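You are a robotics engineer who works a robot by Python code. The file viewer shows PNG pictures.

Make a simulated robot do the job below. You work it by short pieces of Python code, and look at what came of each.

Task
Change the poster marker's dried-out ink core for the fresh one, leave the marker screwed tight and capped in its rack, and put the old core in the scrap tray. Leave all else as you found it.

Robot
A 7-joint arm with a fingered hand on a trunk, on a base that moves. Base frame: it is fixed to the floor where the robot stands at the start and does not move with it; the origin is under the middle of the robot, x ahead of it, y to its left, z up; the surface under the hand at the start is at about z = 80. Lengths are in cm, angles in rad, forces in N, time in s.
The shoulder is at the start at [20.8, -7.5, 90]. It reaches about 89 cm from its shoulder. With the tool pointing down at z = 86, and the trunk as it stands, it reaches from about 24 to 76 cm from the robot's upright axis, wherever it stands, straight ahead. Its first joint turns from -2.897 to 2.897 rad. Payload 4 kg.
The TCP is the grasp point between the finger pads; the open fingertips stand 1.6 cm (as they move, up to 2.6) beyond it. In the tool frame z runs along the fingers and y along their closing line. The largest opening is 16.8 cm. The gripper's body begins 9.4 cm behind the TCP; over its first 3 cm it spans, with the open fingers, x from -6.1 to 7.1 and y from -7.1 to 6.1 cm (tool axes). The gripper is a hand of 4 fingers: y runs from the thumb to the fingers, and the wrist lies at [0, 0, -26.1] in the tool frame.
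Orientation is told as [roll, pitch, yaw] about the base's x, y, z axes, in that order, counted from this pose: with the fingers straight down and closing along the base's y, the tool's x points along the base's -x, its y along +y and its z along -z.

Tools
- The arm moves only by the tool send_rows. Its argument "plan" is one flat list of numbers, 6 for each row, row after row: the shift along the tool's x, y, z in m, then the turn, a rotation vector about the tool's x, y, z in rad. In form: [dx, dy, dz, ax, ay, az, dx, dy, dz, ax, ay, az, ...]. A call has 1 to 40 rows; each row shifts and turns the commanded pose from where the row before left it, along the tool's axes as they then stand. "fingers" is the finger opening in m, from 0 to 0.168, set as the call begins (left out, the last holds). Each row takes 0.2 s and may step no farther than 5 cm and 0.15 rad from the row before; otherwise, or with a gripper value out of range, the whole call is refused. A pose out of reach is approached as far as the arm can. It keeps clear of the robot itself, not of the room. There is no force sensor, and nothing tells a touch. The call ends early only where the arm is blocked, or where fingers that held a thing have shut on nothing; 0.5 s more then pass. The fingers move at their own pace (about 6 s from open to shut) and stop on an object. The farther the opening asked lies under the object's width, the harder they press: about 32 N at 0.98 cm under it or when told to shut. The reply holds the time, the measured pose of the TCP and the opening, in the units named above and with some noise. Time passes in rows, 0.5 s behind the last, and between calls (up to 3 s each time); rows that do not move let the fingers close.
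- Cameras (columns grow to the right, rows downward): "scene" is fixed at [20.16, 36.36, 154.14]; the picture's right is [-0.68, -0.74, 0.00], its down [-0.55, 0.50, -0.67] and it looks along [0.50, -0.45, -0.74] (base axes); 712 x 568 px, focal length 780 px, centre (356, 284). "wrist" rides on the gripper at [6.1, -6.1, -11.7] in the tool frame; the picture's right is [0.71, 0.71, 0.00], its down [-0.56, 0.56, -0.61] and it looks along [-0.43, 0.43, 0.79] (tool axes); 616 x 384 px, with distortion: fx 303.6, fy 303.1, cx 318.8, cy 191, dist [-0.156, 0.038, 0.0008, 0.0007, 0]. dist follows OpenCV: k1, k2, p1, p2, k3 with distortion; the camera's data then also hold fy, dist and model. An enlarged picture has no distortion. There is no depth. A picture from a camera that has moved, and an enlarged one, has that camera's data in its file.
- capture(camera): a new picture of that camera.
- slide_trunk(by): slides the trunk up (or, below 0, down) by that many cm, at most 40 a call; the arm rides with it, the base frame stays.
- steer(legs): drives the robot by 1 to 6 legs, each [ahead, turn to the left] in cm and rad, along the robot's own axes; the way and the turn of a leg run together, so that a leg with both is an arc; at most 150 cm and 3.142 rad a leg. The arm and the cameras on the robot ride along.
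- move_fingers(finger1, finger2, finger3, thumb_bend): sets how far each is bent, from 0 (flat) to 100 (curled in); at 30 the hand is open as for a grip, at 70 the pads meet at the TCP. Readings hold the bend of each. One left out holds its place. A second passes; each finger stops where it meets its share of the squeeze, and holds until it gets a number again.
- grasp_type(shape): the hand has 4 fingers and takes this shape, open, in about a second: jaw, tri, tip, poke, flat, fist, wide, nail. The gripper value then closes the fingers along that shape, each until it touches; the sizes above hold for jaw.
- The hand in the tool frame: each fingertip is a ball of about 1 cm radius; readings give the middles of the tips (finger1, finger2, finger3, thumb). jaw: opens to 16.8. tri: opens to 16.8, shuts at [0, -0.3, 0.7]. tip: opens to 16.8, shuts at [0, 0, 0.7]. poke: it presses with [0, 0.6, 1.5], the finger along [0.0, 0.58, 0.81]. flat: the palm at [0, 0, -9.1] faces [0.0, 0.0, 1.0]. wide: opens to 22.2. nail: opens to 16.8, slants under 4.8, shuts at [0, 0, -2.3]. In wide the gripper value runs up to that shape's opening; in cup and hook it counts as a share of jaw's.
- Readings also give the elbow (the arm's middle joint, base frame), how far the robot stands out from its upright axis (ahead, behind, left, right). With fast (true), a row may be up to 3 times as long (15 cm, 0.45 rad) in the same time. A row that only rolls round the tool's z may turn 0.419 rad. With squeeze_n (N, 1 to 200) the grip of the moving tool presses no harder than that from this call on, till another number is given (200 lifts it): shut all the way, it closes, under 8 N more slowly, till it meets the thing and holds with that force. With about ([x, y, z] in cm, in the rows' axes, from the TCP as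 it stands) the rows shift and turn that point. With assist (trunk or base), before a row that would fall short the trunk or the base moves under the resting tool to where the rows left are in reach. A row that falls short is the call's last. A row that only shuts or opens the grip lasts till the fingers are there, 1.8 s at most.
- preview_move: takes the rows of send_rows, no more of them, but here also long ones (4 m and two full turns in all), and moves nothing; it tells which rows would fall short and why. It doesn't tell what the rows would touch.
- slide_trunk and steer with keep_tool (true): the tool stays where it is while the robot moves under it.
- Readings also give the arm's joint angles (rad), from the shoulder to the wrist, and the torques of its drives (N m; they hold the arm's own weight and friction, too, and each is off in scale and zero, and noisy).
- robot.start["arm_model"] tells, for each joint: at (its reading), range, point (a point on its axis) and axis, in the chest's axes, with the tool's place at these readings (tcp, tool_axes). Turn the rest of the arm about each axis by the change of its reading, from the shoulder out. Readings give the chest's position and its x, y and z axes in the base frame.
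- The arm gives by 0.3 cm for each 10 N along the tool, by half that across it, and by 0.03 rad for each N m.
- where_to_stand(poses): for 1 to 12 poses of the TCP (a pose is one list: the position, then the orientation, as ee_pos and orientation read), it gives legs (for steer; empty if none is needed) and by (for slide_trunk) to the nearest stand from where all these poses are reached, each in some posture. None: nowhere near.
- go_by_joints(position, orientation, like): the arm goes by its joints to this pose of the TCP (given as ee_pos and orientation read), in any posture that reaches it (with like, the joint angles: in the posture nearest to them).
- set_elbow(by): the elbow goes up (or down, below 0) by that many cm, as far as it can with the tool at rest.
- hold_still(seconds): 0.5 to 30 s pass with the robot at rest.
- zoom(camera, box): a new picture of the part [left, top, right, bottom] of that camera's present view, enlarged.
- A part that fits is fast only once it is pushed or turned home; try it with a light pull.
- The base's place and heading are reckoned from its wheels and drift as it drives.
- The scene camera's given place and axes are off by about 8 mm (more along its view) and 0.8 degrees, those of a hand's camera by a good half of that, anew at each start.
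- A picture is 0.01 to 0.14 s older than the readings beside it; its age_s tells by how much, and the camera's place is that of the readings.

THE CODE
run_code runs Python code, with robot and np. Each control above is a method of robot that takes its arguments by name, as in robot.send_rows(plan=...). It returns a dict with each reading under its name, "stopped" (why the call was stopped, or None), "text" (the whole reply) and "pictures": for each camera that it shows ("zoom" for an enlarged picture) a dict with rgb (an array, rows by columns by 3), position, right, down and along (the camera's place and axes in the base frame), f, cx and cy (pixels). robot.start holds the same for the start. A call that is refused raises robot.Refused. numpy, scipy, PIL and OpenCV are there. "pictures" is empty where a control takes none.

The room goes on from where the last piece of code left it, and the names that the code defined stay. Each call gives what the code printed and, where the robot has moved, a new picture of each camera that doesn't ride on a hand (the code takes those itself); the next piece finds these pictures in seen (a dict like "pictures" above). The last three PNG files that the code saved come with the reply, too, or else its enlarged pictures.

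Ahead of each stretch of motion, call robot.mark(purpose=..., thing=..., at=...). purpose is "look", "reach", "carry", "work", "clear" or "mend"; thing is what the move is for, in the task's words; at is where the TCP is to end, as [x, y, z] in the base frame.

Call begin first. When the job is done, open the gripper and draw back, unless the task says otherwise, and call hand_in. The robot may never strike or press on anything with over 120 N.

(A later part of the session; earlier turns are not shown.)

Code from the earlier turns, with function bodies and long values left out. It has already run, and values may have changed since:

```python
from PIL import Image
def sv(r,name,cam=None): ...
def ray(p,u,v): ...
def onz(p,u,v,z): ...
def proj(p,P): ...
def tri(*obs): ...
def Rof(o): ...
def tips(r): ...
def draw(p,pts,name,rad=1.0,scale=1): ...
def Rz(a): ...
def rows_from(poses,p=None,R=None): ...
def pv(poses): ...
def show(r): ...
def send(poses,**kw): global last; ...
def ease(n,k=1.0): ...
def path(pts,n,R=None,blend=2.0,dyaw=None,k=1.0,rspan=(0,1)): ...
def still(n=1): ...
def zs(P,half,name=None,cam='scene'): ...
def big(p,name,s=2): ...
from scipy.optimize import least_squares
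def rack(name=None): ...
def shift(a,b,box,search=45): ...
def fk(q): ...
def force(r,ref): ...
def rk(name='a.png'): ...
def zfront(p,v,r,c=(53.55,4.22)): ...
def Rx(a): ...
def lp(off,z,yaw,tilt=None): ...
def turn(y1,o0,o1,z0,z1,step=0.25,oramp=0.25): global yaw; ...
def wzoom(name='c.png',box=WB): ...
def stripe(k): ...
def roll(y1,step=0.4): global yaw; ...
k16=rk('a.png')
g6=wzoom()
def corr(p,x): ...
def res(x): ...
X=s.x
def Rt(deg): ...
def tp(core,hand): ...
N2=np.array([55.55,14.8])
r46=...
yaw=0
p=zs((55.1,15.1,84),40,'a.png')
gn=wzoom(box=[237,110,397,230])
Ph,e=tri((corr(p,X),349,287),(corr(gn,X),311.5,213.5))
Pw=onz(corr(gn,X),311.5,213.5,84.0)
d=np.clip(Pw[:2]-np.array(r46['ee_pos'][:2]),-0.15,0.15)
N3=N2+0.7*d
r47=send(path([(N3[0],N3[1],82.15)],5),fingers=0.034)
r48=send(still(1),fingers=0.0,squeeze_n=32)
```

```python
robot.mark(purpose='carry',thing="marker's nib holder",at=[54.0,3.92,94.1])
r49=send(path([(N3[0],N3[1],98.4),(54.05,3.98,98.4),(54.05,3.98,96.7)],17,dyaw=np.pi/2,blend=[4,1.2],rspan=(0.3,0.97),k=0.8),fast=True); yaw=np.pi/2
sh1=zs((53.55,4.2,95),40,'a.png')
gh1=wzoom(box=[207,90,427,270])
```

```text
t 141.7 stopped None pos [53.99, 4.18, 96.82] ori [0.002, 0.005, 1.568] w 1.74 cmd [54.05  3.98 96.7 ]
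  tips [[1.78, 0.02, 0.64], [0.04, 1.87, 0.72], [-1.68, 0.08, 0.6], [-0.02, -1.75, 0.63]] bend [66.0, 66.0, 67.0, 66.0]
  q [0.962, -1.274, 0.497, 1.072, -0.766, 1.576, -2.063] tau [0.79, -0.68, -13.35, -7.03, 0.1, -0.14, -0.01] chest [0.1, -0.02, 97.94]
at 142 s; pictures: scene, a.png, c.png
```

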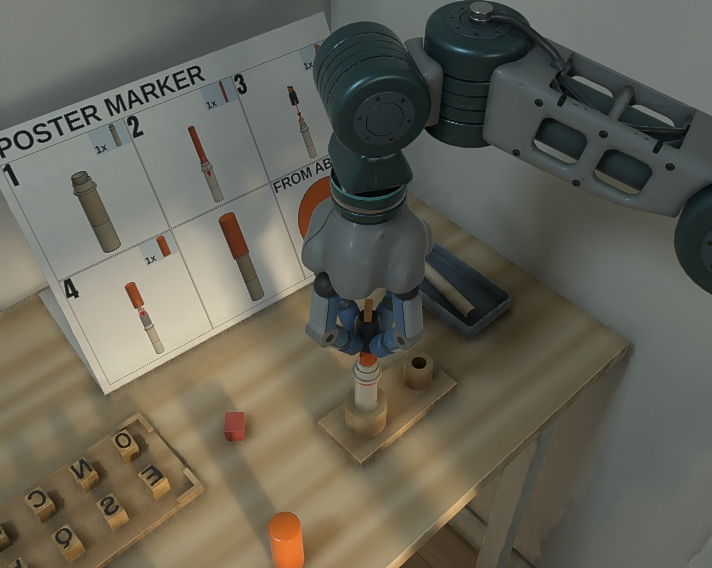

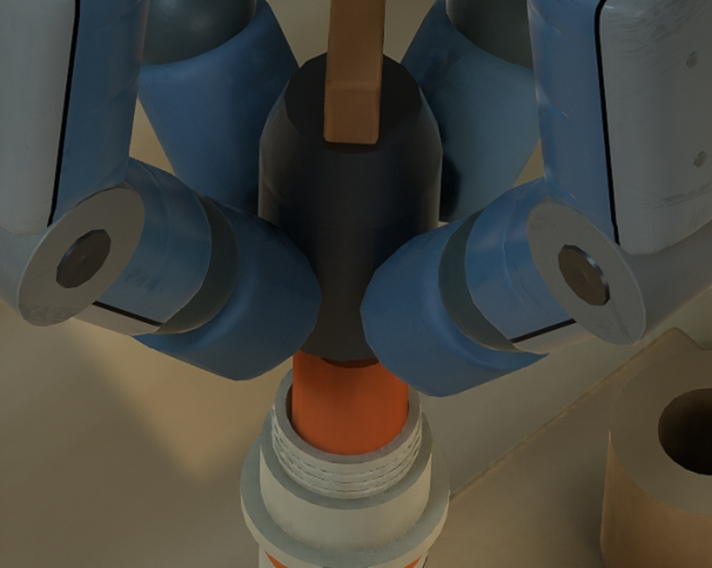

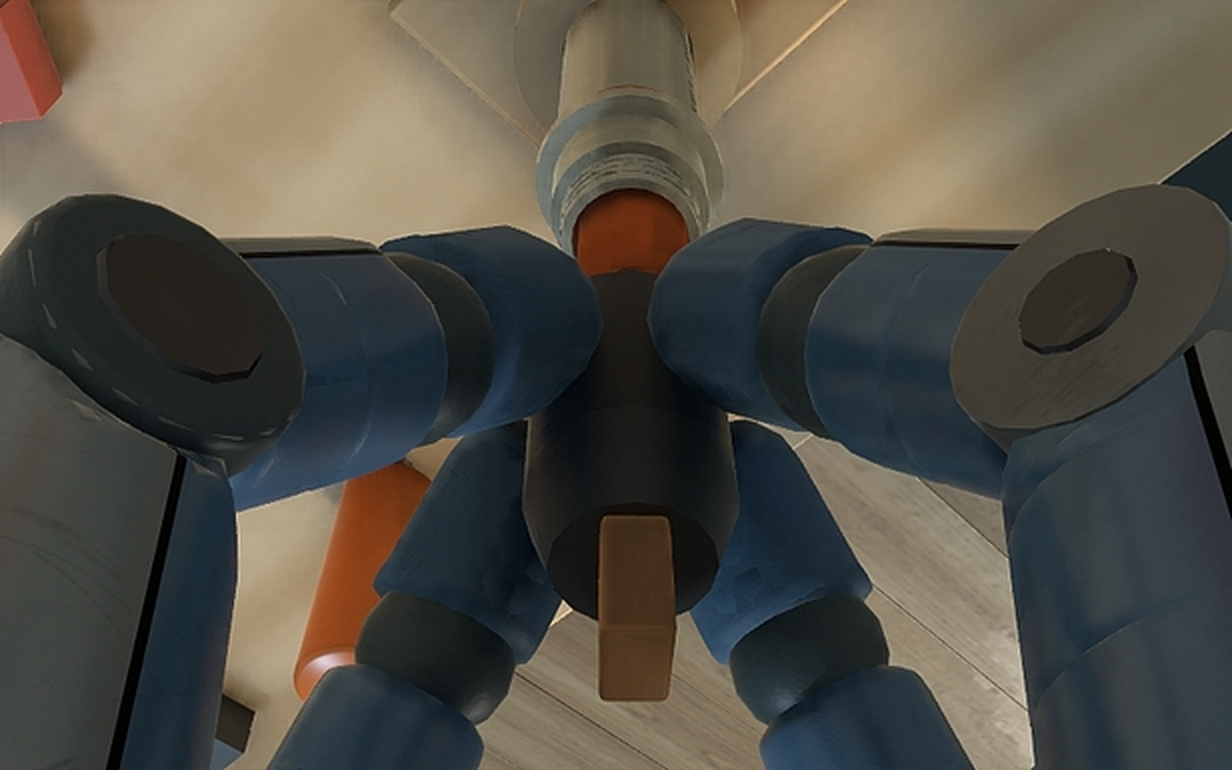

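```python
print(r49['elbow'],r49['stands out'])
def edge(p,c,r):
    d=np.array(p['position'][:2])-c[:2]; d/=np.linalg.norm(d); return proj(p,np.r_[c[:2]+r*d,c[2]])
def ring(a,ua,va,b,ub,vb,r,c0):
    A,B=corr(a,X),corr(b,X)
    s=least_squares(lambda c:np.r_[edge(A,c,r)-[ua,va],2*(edge(B,c,r)-[ub,vb])],c0); return s.x
c1=ring(sh1,344,362,gh1,313.5,135.5,1.2,[54,4,94.6]); c2=ring(sh1,343,511,gh1,315,71.5,1.2,[54,4,91.2]); print(c1,c2,c1-c2)
# same measure where the holder was known to be on the thread
c3=ring(k16,328,243,g6,312,272,1.2,[54,4,92.6]); c4=ring(k16,327,257,g6,312.5,250,1.2,[54,4,92]); print(c3,c4,c3-c4)
```

```text
[30.3, -8.65, 119.15] [62.5, 25.5, 26.7, 26.7]
[54.011  4.114 94.742] [54.021  3.994 91.19 ] [-0.01   0.121  3.552]
[54.112  3.882 92.664] [54.111  3.873 92.048] [0.001 0.01  0.616]
at 142 s; pictures: none, as the robot has not moved
```

```python
r50=send(path([(54.05,3.87,96.2),(54.05,3.87,93.62)],8,blend=0.3)); force(r50,r49)
p=zs((53.55,4.2,92),30,'a.png')
k19=rk('b.png'); print(stripe(k19))
g9=wzoom()
```

```text
t 143.8 stopped None pos [54.09, 3.85, 93.91] ori [0.002, 0.003, 1.567] w 1.67 cmd [54.05  3.87 93.62]
  tips [[1.78, 0.02, 0.64], [0.04, 1.87, 0.72], [-1.68, 0.08, 0.6], [-0.04, -1.77, 0.64]] bend [66.0, 66.0, 67.0, 66.0]
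  q [1.175, -1.499, 0.665, 0.904, -0.737, 1.574, -2.077] tau [0.68, -0.77, -12.91, -6.12, 0.11, 0.08, -0.04] chest [0.05, -0.03, 97.95]
  force on tool [1.5 0.2 1.2] dtau [-0.11 -0.09  0.44  0.91  0.01  0.22 -0.03]
  rack (0.0, 0.02, 0.99) (0.45, 0.21, 0.72) sock (0.01, -0.05, 1.0) text (-15.42, -4.0, 0.37) collar (2.31, -1.52, 0.66)
319.44
at 144 s; pictures: scene, a.png, b.png, c.png
```

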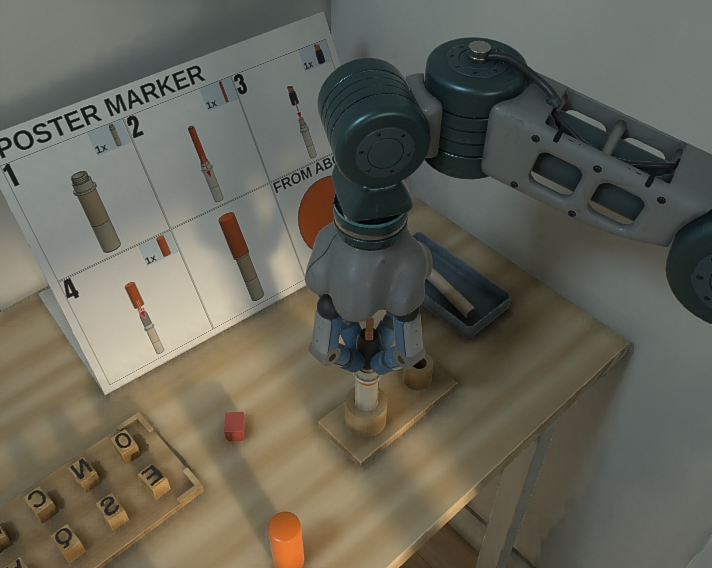

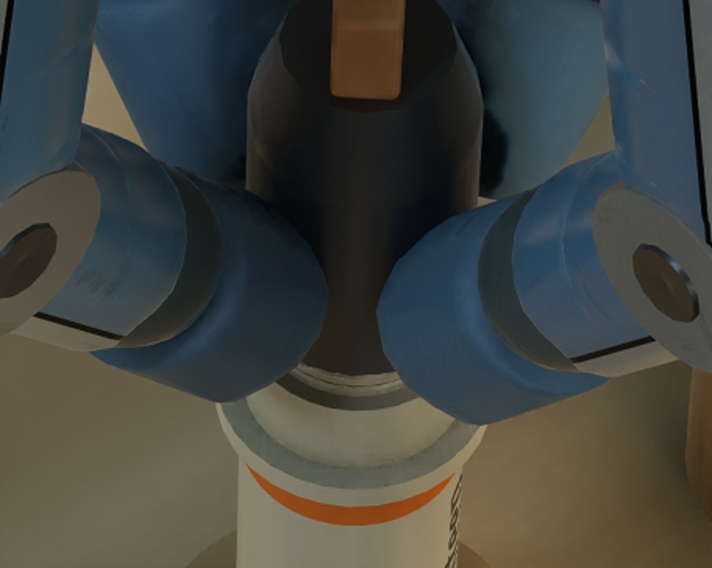

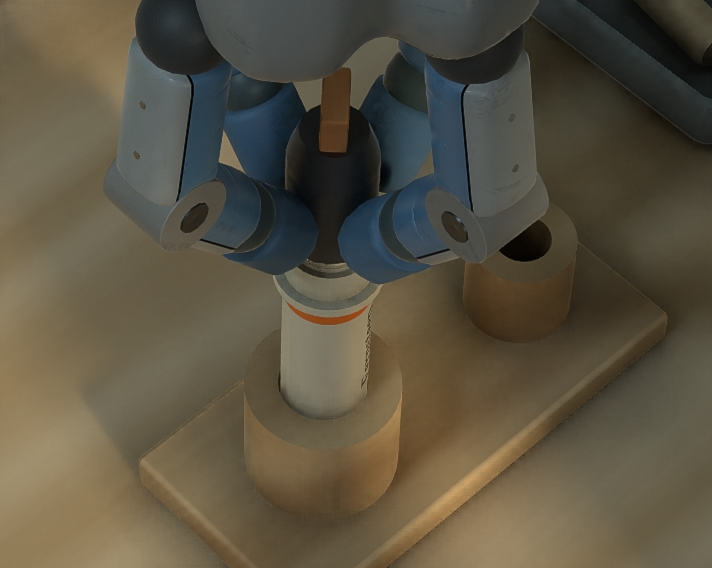

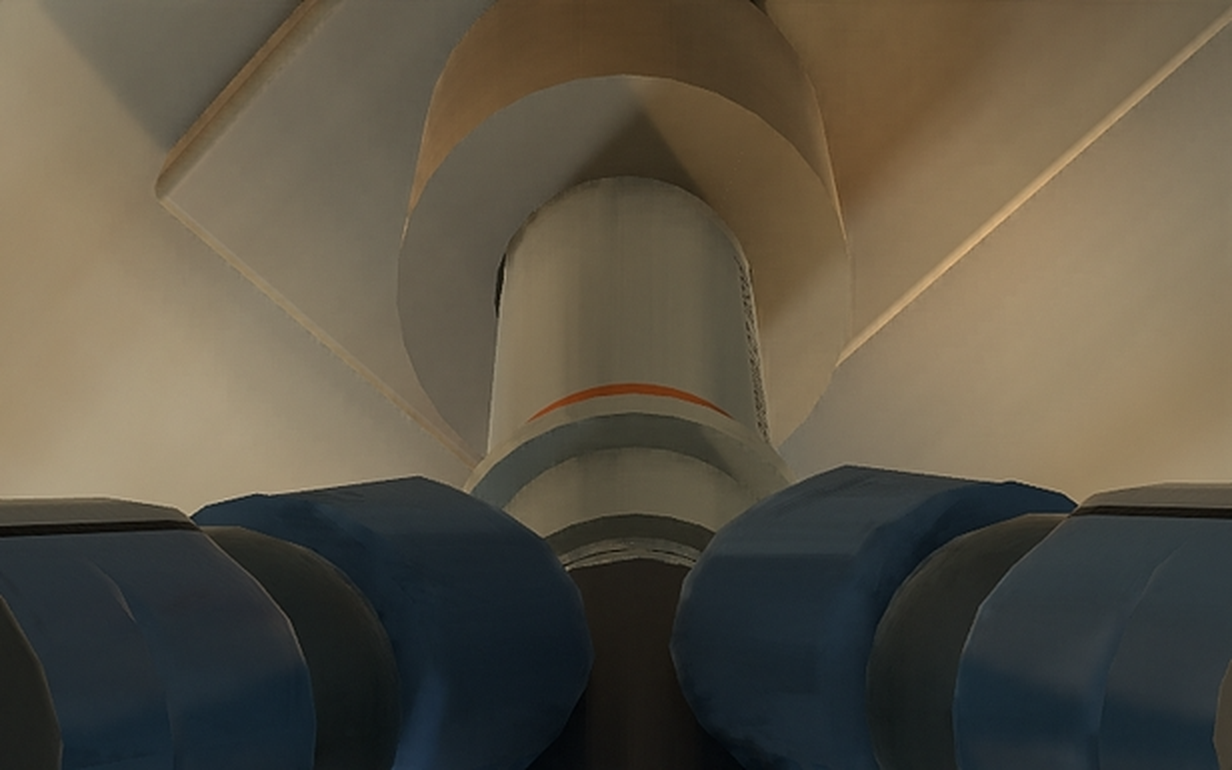

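```python
robot.mark(purpose='work',thing="marker's nib holder",at=[54.03,3.9,93.55])
C=np.array([54.03,3.89])
r51=send(turn(0,0,0,93.62,93.57,step=0.25),fast=True); force(r51,r50)
p=zs((53.55,4.2,92),30,'a.png')
k20=rk('b.png'); print(stripe(k20))
g10=wzoom()
```

```text
t 145.9 stopped None pos [53.98, 4.0, 93.83] ori [0.002, -0.005, 0.002] w 1.72 cmd [54.03  3.89 93.57]
  tips [[1.78, 0.02, 0.64], [0.04, 1.87, 0.72], [-1.68, 0.08, 0.6], [0.01, -1.73, 0.62]] bend [66.0, 66.0, 67.0, 66.0]
  q [1.304, -1.719, 0.681, 0.881, -0.089, 1.574, -1.07] tau [0.36, -1.0, -12.89, -6.13, -0.02, 0.0, 0.0] chest [0.05, -0.05, 97.96]
  force on tool [ 0.  -0.7  0.1] dtau [-0.32 -0.23  0.02 -0.01 -0.13 -0.08  0.04]
  rack (-0.01, 0.02, 0.99) (0.38, 0.19, 0.76) sock (0.01, -0.05, 1.0) text (-13.85, -2.17, 0.4) collar (1.16, 0.58, 0.67)
321.65
at 146 s; pictures: scene, a.png, b.png, c.png
```

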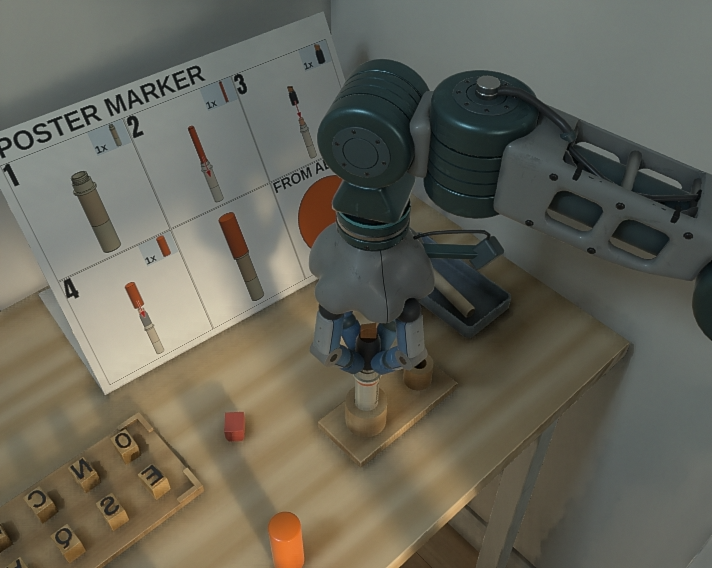

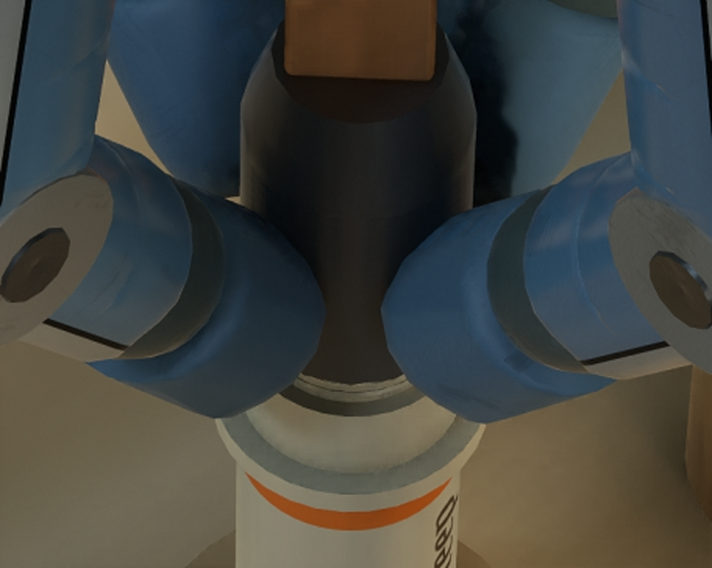

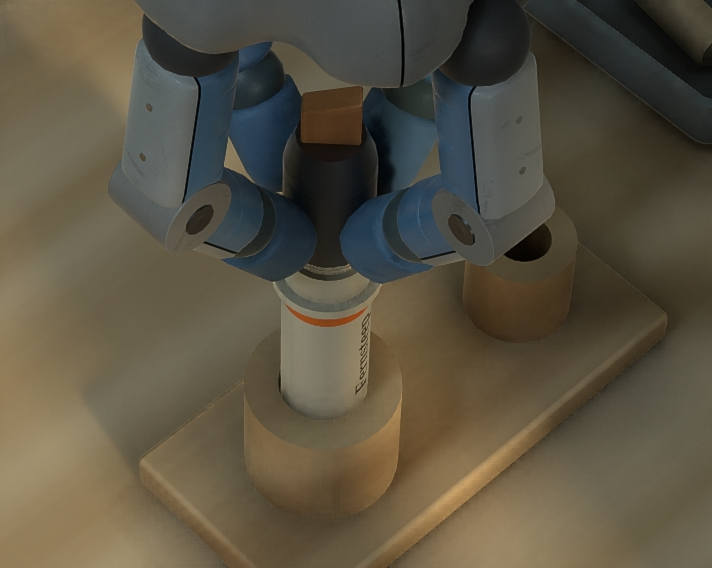

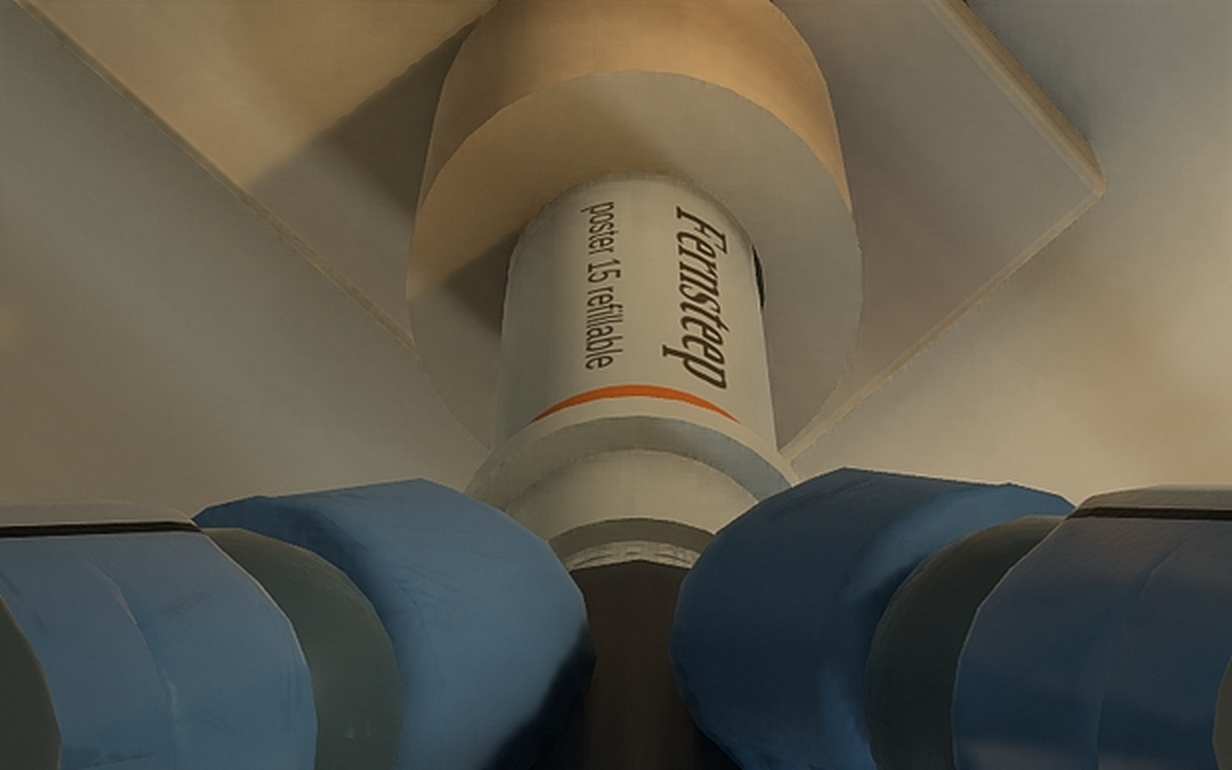

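```python
robot.mark(purpose='work',thing="marker's nib holder",at=[54.03,3.89,93.38])
P=turn(-1.5*np.pi-0.35,0,0,93.57,93.38,step=0.36); t=pv(P)
assert 'every row is in reach' in t['text']
r52=send(P,fast=True); force(r52,r51); print(r52['elbow'],r52['stands out'])
p=zs((53.55,4.2,92),30,'a.png')
k21=rk('b.png'); print(stripe(k21))
g11=wzoom()
```

```text
every row is in reach
fingertips at the last pose, as now bent (base frame): [[53.4, 2.3, 92.8], [52.3, 4.6, 92.7], [54.6, 5.6, 92.8], [55.6, 3.4, 92.8]]
t 149.8 stopped None pos [54.05, 4.03, 93.6] ori [0.0, -0.007, 1.217] w 1.73 cmd [54.03  3.89 93.38]
  tips [[1.78, 0.02, 0.64], [0.04, 1.87, 0.72], [-1.68, 0.08, 0.6], [0.01, -1.73, 0.62]] bend [66.0, 66.0, 67.0, 66.0]
  q [1.058, -1.649, 0.695, 0.869, 1.22, 1.576, 2.864] tau [0.01, -0.28, -11.59, -4.44, 0.15, -0.01, 0.01] chest [0.01, -0.0, 98.13]
  force on tool [0.6 0.8 3.7] dtau [-0.35  0.72  1.3   1.69  0.17 -0.01  0.01]
[30.32, -3.3, 115.89] [60.7, 25.5, 26.7, 26.7]
  rack (0.0, 0.02, 0.99) (0.48, 0.19, 0.85) sock (0.02, -0.03, 1.0) text (-14.13, 3.77, 0.43) collar (2.06, 0.92, 0.69)
321.89
at 150 s; pictures: scene, a.png, b.png, c.png
```

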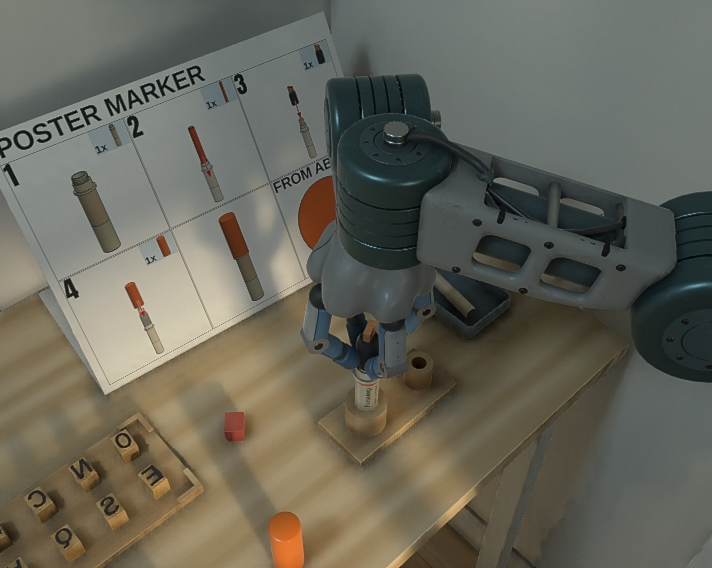

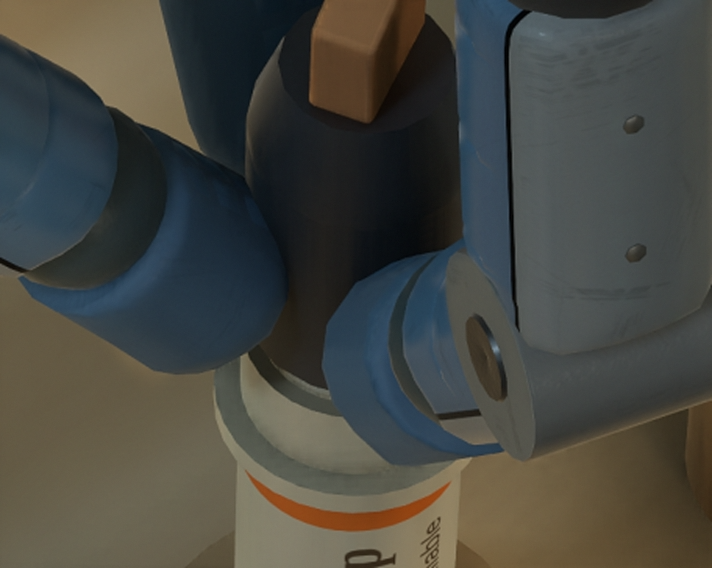

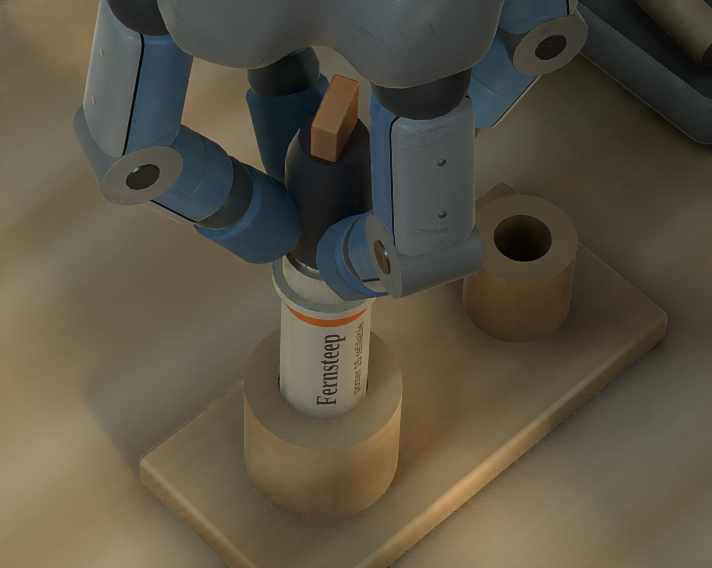

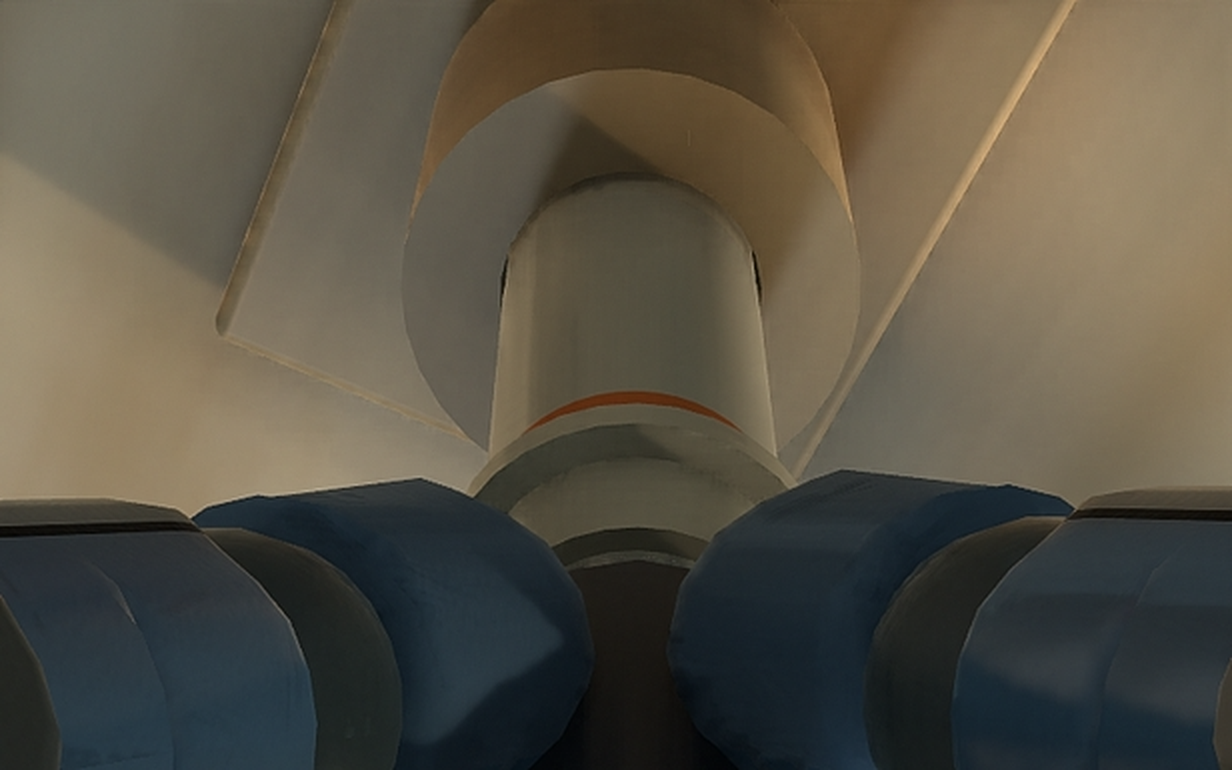

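```python
C=np.array([54.0,3.89])
def regrip(z,y1):
    P=[lp(0,z,yaw)]*2+[(np.array([C[0],C[1],z]),R) for _,R in roll(y1)]
    t=pv(P); assert 'every row is in reach' in t['text']
    r=send(P,fingers=0.038); assert not r['stopped']; print(r['elbow'],r['stands out'])
    return send(still(1),fingers=0.0)
robot.mark(purpose='work',thing="marker's nib holder",at=[54.0,3.89,93.45])
r53=regrip(93.72,2.0)
P=[lp(o,93.7,yaw) for o in (0.2,0.45,0.62)]+turn(-5.4,0.62,0.62,93.7,93.44,step=0.34)
P+=[lp(o,93.46,yaw) for o in (0.45,0.2,0)]
t=pv(P); assert 'every row is in reach' in t['text']
r54=send(P,fast=True); print(r54['elbow'],r54['stands out'])
p=zs((53.55,4.2,92),30,'a.png')
k22=rk('b.png'); print(stripe(k22))
g12=wzoom()
```

```text
every row is in reach
fingertips at the last pose, as now bent (base frame): [[54.8, 2.3, 93.1], [52.4, 3.2, 93.1], [53.3, 5.5, 93.2], [55.6, 4.7, 93.1]]
t 154.8 stopped None pos [54.02, 3.85, 93.81] ori [0.004, -0.001, 2.002] w 3.85 cmd [54.    3.89 93.72]
  tips [[2.72, 0.06, 0.55], [-0.05, 2.87, 0.74], [-2.88, 0.02, 0.67], [0.01, -2.77, 0.52]] bend [61.0, 61.0, 61.0, 61.0]
  q [1.012, -1.276, 0.674, 0.901, -1.257, 1.569, -2.053] tau [-0.21, -0.12, -14.77, -6.87, 0.03, -0.02, -0.03] chest [0.06, -0.11, 98.09]
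[33.24, -9.22, 116.12] [65.0, 25.5, 26.7, 26.7]
t 156.5 stopped None pos [53.99, 3.85, 93.81] ori [0.005, 0.0, 1.996] w 2.05 cmd [54.    3.89 93.72]
  tips [[1.78, -0.07, 0.64], [0.04, 1.69, 0.67], [-1.79, -0.03, 0.6], [-0.07, -1.79, 0.6]] bend [66.0, 66.0, 66.0, 65.0]
  q [1.011, -1.274, 0.672, 0.904, -1.255, 1.569, -2.049] tau [-0.21, 0.07, -15.42, -6.73, 0.21, -0.12, -0.09] chest [0.03, -0.11, 98.09]
would fall short: row 24, 25, 26 (row 24: joint 4, 6, 7 at its end (1 is at the shoulder); short by 0.2 cm and 0.07 rad; another posture of the arm reaches the last pose; with assist the robot looks for a place from which the rows are in reach)
fingertips at the last pose, as now bent (base frame): [[52.9, 2.6, 92.9], [52.7, 5.0, 92.8], [55.2, 5.3, 92.9], [55.4, 2.8, 92.9]]
Traceback (most recent call last):
  File "code52", line 11, in <module>
    t=pv(P); assert 'every row is in reach' in t['text']
                    ^^^^^^^^^^^^^^^^^^^^^^^^^^^^^^^^^^^^
AssertionError
at 157 s; pictures: scene
```

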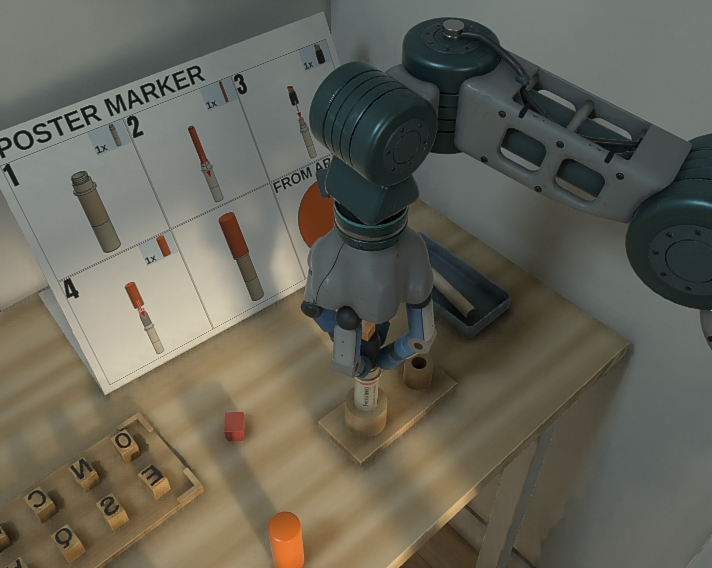

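```python
def stroke(y0,y1,off,z0,z1,step,tilt=None,tail=True):
    global yaw
    n=int(np.ceil(abs(y1-y0)/step*1.15)); tl=lambda o: None if tilt is None else tilt*min(o,0.5)/0.5
    P=[lp(o,z0,y0,tl(o)) for o in (0.2,0.45,off)]+[lp(off,z0+(z1-z0)*u,y0+(y1-y0)*u,tl(off)) for u in ease(n,0.3)]
    if tail: P+=[lp(o,z1,y1,tl(o)) for o in (0.45,0.2,0)]
    return P
yaw=2.0
for y1,step,tilt in ((-5.4,0.27,None),(-5.0,0.3,None),(-4.7,0.3,None),(-5.3,0.3,0.02),(-5.0,0.3,0.02),(-5.3,0.3,0.0)):
    P=stroke(2.0,y1,0.62,93.7,93.44,step,tilt); print(y1,step,tilt,len(P),robot.preview_move(plan=rows_from(P))['text'].split('\n')[0][:150])
```

```text
-5.4 0.27 None 38 would fall short: row 29, 30, 31, 32 (row 29: joint 4, 6, 7 at its end (1 is at the shoulder); short by 0.1 cm and 0.122 rad; another posture of the a
-5.0 0.3 None 33 would fall short: row 27, 28, 29 (row 27: joint 4, 6, 7 at its end (1 is at the shoulder); short by 0.2 cm and 0.262 rad; another posture of the arm r
-4.7 0.3 None 32 would fall short: row 27, 28, 29 (row 27: joint 4, 6, 7 at its end (1 is at the shoulder); short by 0.2 cm and 0.175 rad; another posture of the arm r
-5.3 0.3 0.02 34 would fall short: row 26, 27 (row 26: joint 7 at its end (1 is at the shoulder); short by 0.1 cm and 0.07 rad; another posture of the arm reaches the 
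-5.0 0.3 0.02 33 would fall short: row 27 (row 27: joint 7 at its end (1 is at the shoulder); short by 0.0 cm and 0.227 rad; another posture of the arm reaches the las
-5.3 0.3 0.0 34 every row is in reach
at 157 s; pictures: scene
```

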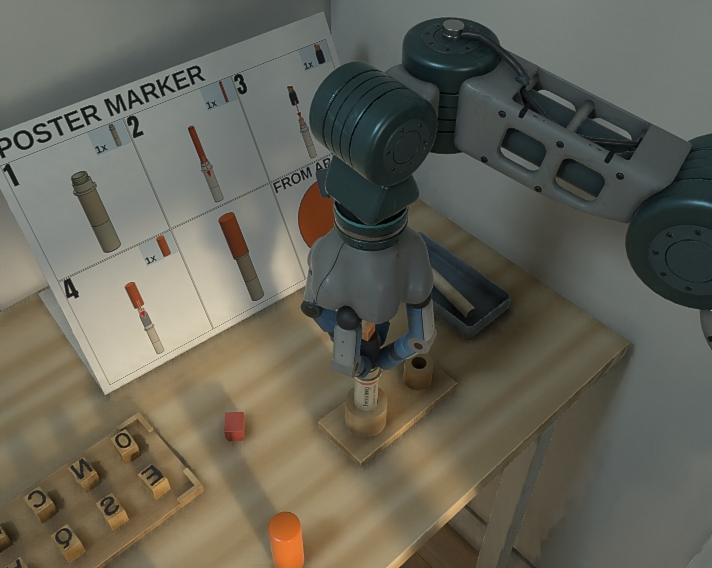

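```python
yaw=2.0
robot.mark(purpose='work',thing="marker's nib holder",at=[54.0,3.89,93.05])
P=[lp(0,z,yaw) for z in (93.5,93.3)]+turn(-5.4,0,0,93.3,93.05,step=0.32)
t=pv(P); assert 'every row is in reach' in t['text']
r54=send(P,fast=True); print(r54['elbow'],r54['stands out'])
p=zs((53.55,4.2,92),30,'a.png')
k22=rk('b.png'); print(stripe(k22))
g12=wzoom()
```

```text
every row is in reach
fingertips at the last pose, as now bent (base frame): [[52.9, 2.6, 92.5], [52.7, 5.0, 92.4], [55.2, 5.3, 92.5], [55.4, 2.8, 92.5]]
t 162.8 stopped None pos [54.03, 3.97, 93.4] ori [0.006, -0.009, 0.882] w 2.06 cmd [54.    3.89 93.05]
  tips [[1.73, -0.04, 0.45], [0.04, 1.69, 0.67], [-1.79, -0.03, 0.6], [-0.07, -1.79, 0.6]] bend [67.0, 66.0, 66.0, 65.0]
  q [1.002, -1.6, 0.714, 0.85, 1.403, 1.578, 3.026] tau [0.19, -0.13, -12.01, -4.37, 0.1, -0.42, 0.01] chest [-0.01, 0.01, 98.06]
[31.23, -2.88, 115.76] [60.1, 25.5, 26.7, 26.7]
  rack (-0.01, 0.02, 0.99) (0.98, 0.22, 0.8) sock (0.01, -0.01, 1.0) text (-7.86, 10.39, 0.32) collar (-0.99, -1.52, 0.77)
319.99
at 163 s; pictures: scene, a.png, b.png, c.png
```

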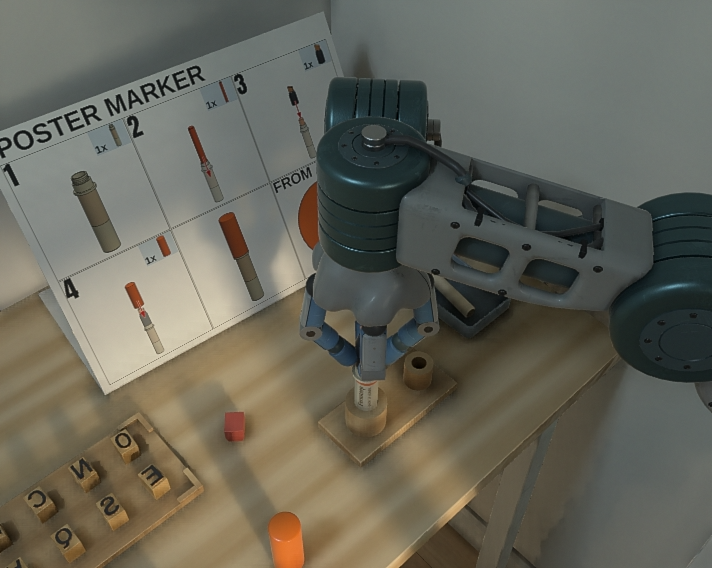

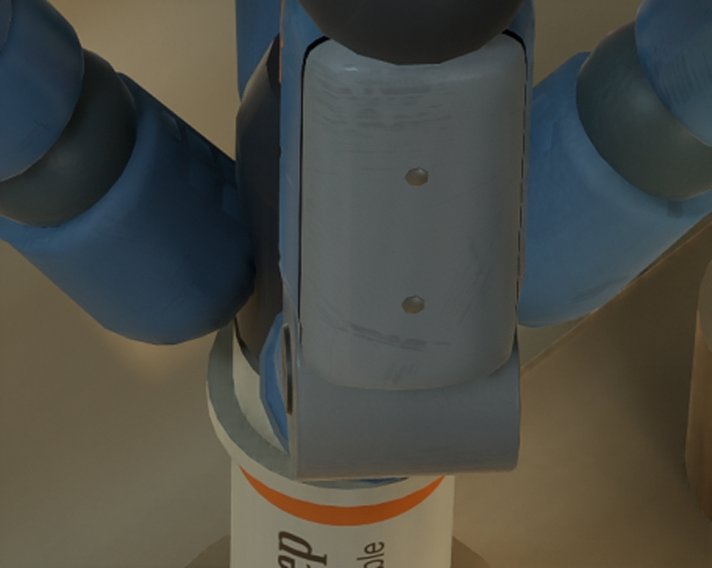

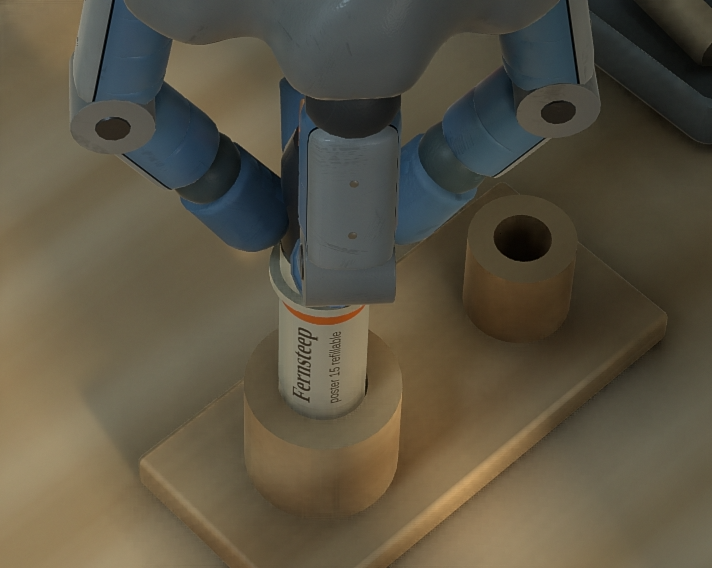

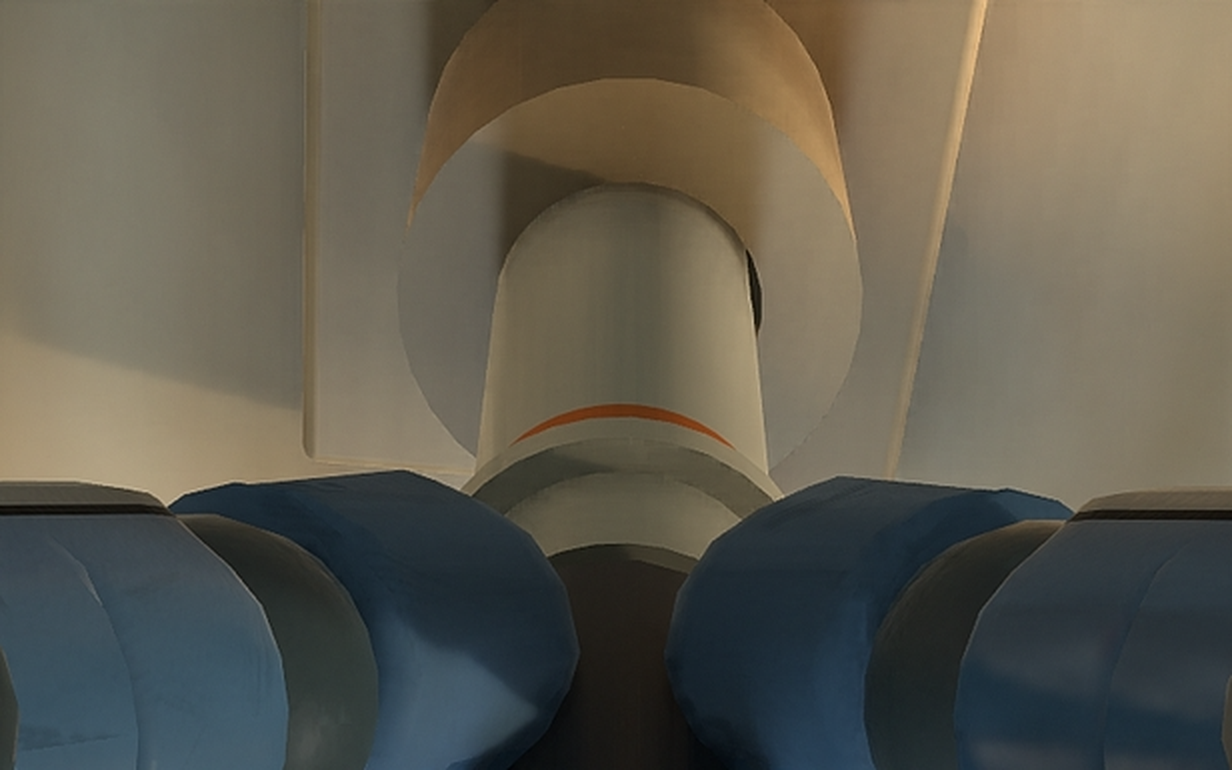

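```python
robot.mark(purpose='work',thing="marker's nib holder",at=[54.0,4.6,93.15])
r55=regrip(93.5,2.15)
y0=yaw; y1=-1.5*np.pi
for last_tilt_at in (-3.4,-2.5,-1.0,2.2):
    P=[lp(o,93.45,y0,None if last_tilt_at<2 else 0) for o in (0.2,0.45,0.62)]
    for u in ease(26,0.3):
        y=y0+(y1-y0)*u; tl=0.045*np.clip((y-last_tilt_at)/1.2,0,1)
        P.append(lp(0.62+0.28*np.clip((-3.0-y)/1.2,0,1),93.4-0.25*u,y,tl))
    t=pv(P)
    if 'every row is in reach' in t['text']: break
assert 'every row is in reach' in t['text']
r56=send(P,fast=True); yaw=y1
p=zs((53.55,4.5,92),30,'a.png')
k23=rk('b.png'); print(stripe(k23))
g13=wzoom(box=[187,80,447,270])
```

```text
every row is in reach
fingertips at the last pose, as now bent (base frame): [[55.0, 2.5, 93.0], [52.6, 3.0, 92.8], [53.0, 5.5, 92.9], [55.5, 4.9, 92.9]]
t 168.1 stopped None pos [54.11, 3.9, 93.59] ori [-0.005, 0.002, 2.156] w 3.95 cmd [54.    3.89 93.5 ]
  tips [[2.92, -0.02, 0.73], [0.03, 2.86, 0.66], [-2.78, -0.02, 0.55], [0.04, -2.85, 0.55]] bend [61.0, 61.0, 61.0, 60.0]
  q [1.03, -1.295, 0.686, 0.881, -1.271, 1.569, -2.19] tau [-0.46, -0.07, -14.9, -6.35, 0.18, -0.12, 0.0] chest [0.02, 0.02, 97.78]
[33.07, -9.21, 115.94] [65.3, 25.5, 26.7, 26.7]
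t 169.6 stopped None pos [54.12, 3.9, 93.54] ori [-0.002, -0.001, 2.149] w 1.98 cmd [54.    3.89 93.5 ]
  tips [[1.65, -0.05, 0.53], [0.08, 1.8, 0.63], [-1.93, -0.1, 0.57], [-0.04, -1.68, 0.5]] bend [67.0, 66.0, 66.0, 65.0]
  q [1.028, -1.293, 0.686, 0.883, -1.267, 1.569, -2.187] tau [-0.25, -0.35, -15.37, -6.7, 0.14, -0.12, -0.06] chest [0.04, 0.03, 97.78]
every row is in reach
fingertips at the last pose, as now bent (base frame): [[54.0, 3.2, 92.5], [52.2, 4.8, 92.5], [54.0, 6.7, 92.5], [55.7, 4.8, 92.6]]
t 176.3 stopped None pos [54.03, 4.41, 93.28] ori [0.003, 0.001, 1.56] w 2.0 cmd [54.    4.79 93.15]
  tips [[1.7, 0.04, 0.54], [0.08, 1.8, 0.63], [-1.93, -0.1, 0.57], [-0.04, -1.68, 0.5]] bend [67.0, 66.0, 66.0, 65.0]
  q [1.222, -1.761, 0.7, 0.876, 0.658, 1.571, 3.033] tau [-5.01, -4.99, -15.26, -8.79, -0.64, -0.43, 0.12] chest [0.0, -0.0, 97.95]
  rack (0.01, 0.02, 0.99) (0.49, 0.27, 0.78) sock (0.04, -0.02, 0.99) text (-10.61, 3.21, 0.36) collar (-29.35, -45.0, 0.56)
329.07
at 176 s; pictures: scene, a.png, b.png, c.png
```

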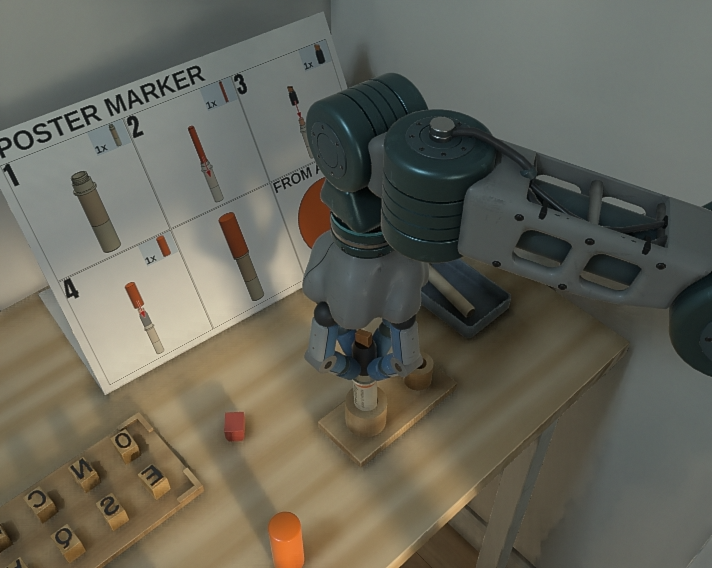

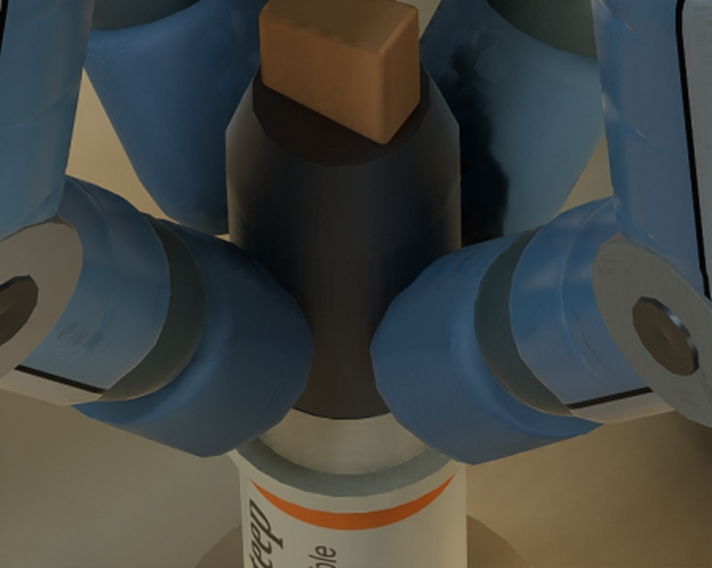

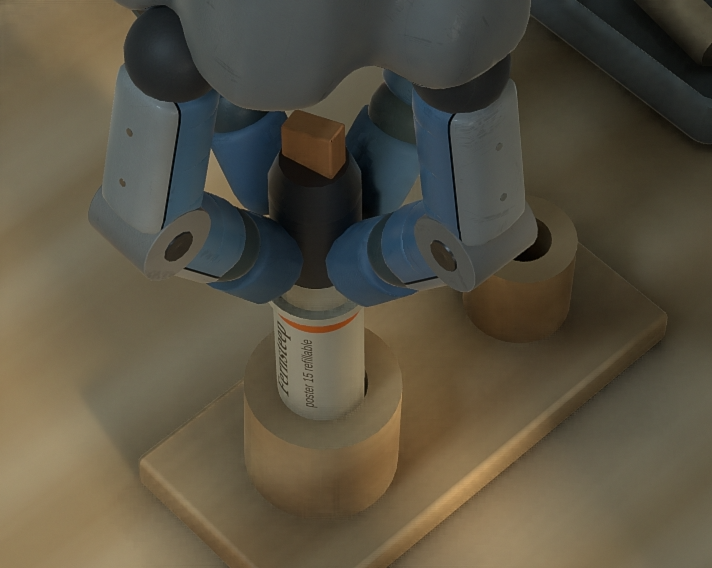

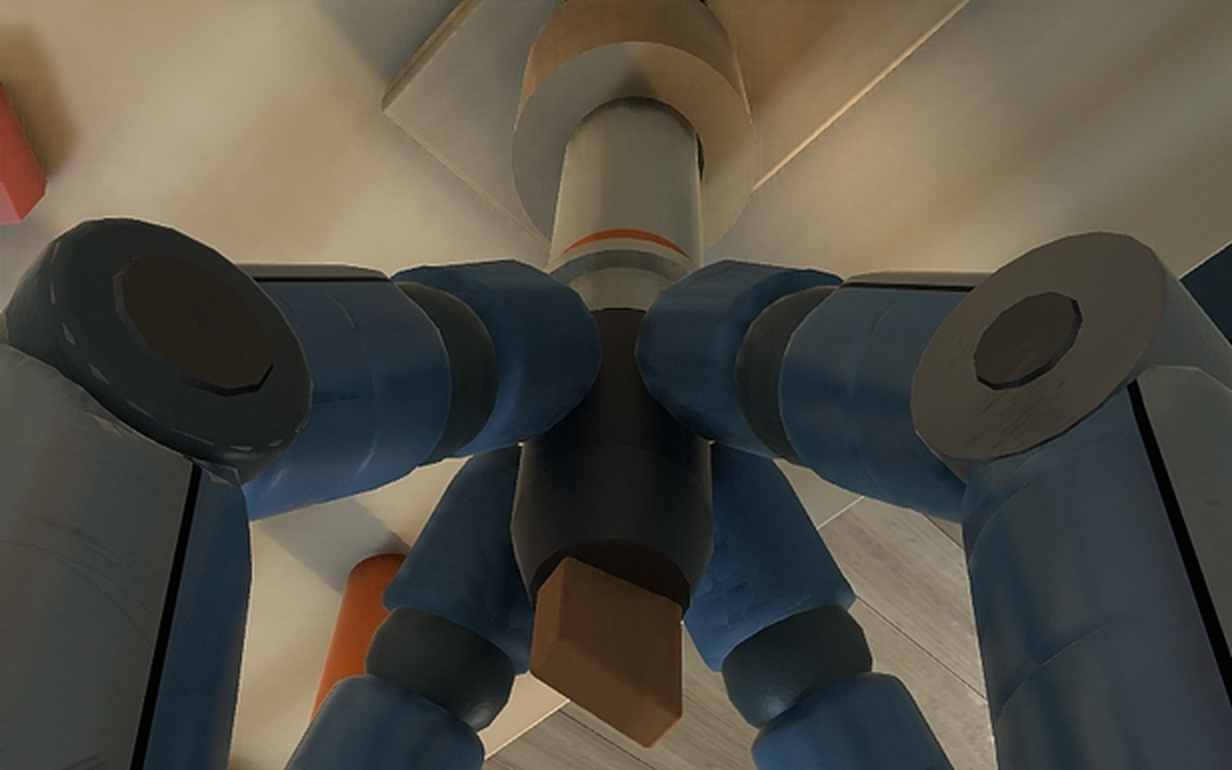

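```python
LB=[340,375,396,420]; NB=[337,322,393,367]
def zb(box): return robot.zoom(camera='scene',box=box)['pictures']['zoom']
la,na=zb(LB),zb(NB)
robot.mark(purpose='work',thing="marker's nib holder",at=[54.0,5.0,93.05])
P=[lp(1.0,93.1,yaw,0),lp(1.12,93.03,yaw,0)]+[lp(1.12,93.03,yaw-a,0) for a in np.linspace(0.05,0.35,6)]
t=pv(P); assert 'every row is in reach' in t['text']
r57=send(P); yaw-=0.35; force(r57,r55)
lb,nb=zb(LB),zb(NB)
Image.fromarray(np.hstack([la['rgb'],lb['rgb']])).save('a.png'); Image.fromarray(np.hstack([na['rgb'],nb['rgb']])).save('b.png')
g14=wzoom(box=[187,80,447,270])
```

```text
every row is in reach
fingertips at the last pose, as now bent (base frame): [[53.4, 3.5, 92.4], [52.3, 5.7, 92.4], [54.7, 6.8, 92.4], [55.6, 4.5, 92.5]]
t 178.4 stopped None pos [54.05, 4.46, 93.26] ori [-0.004, 0.004, 1.216] w 2.06 cmd [54.    5.01 93.03]
  tips [[1.7, 0.04, 0.54], [0.08, 1.8, 0.63], [-1.8, -0.04, 0.57], [-0.04, -1.68, 0.5]] bend [67.0, 66.0, 66.0, 65.0]
  q [1.07, -1.67, 0.693, 0.885, 1.119, 1.564, 2.978] tau [-5.78, -5.93, -13.66, -8.66, -0.59, 1.11, 0.11] chest [-0.17, -0.04, 97.87]
  force on tool [ -2.1 -13.1   3.8] dtau [-5.53 -5.58  1.71 -1.96 -0.73  1.23  0.17]
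at 178 s; pictures: scene, a.png, b.png, c.png
```

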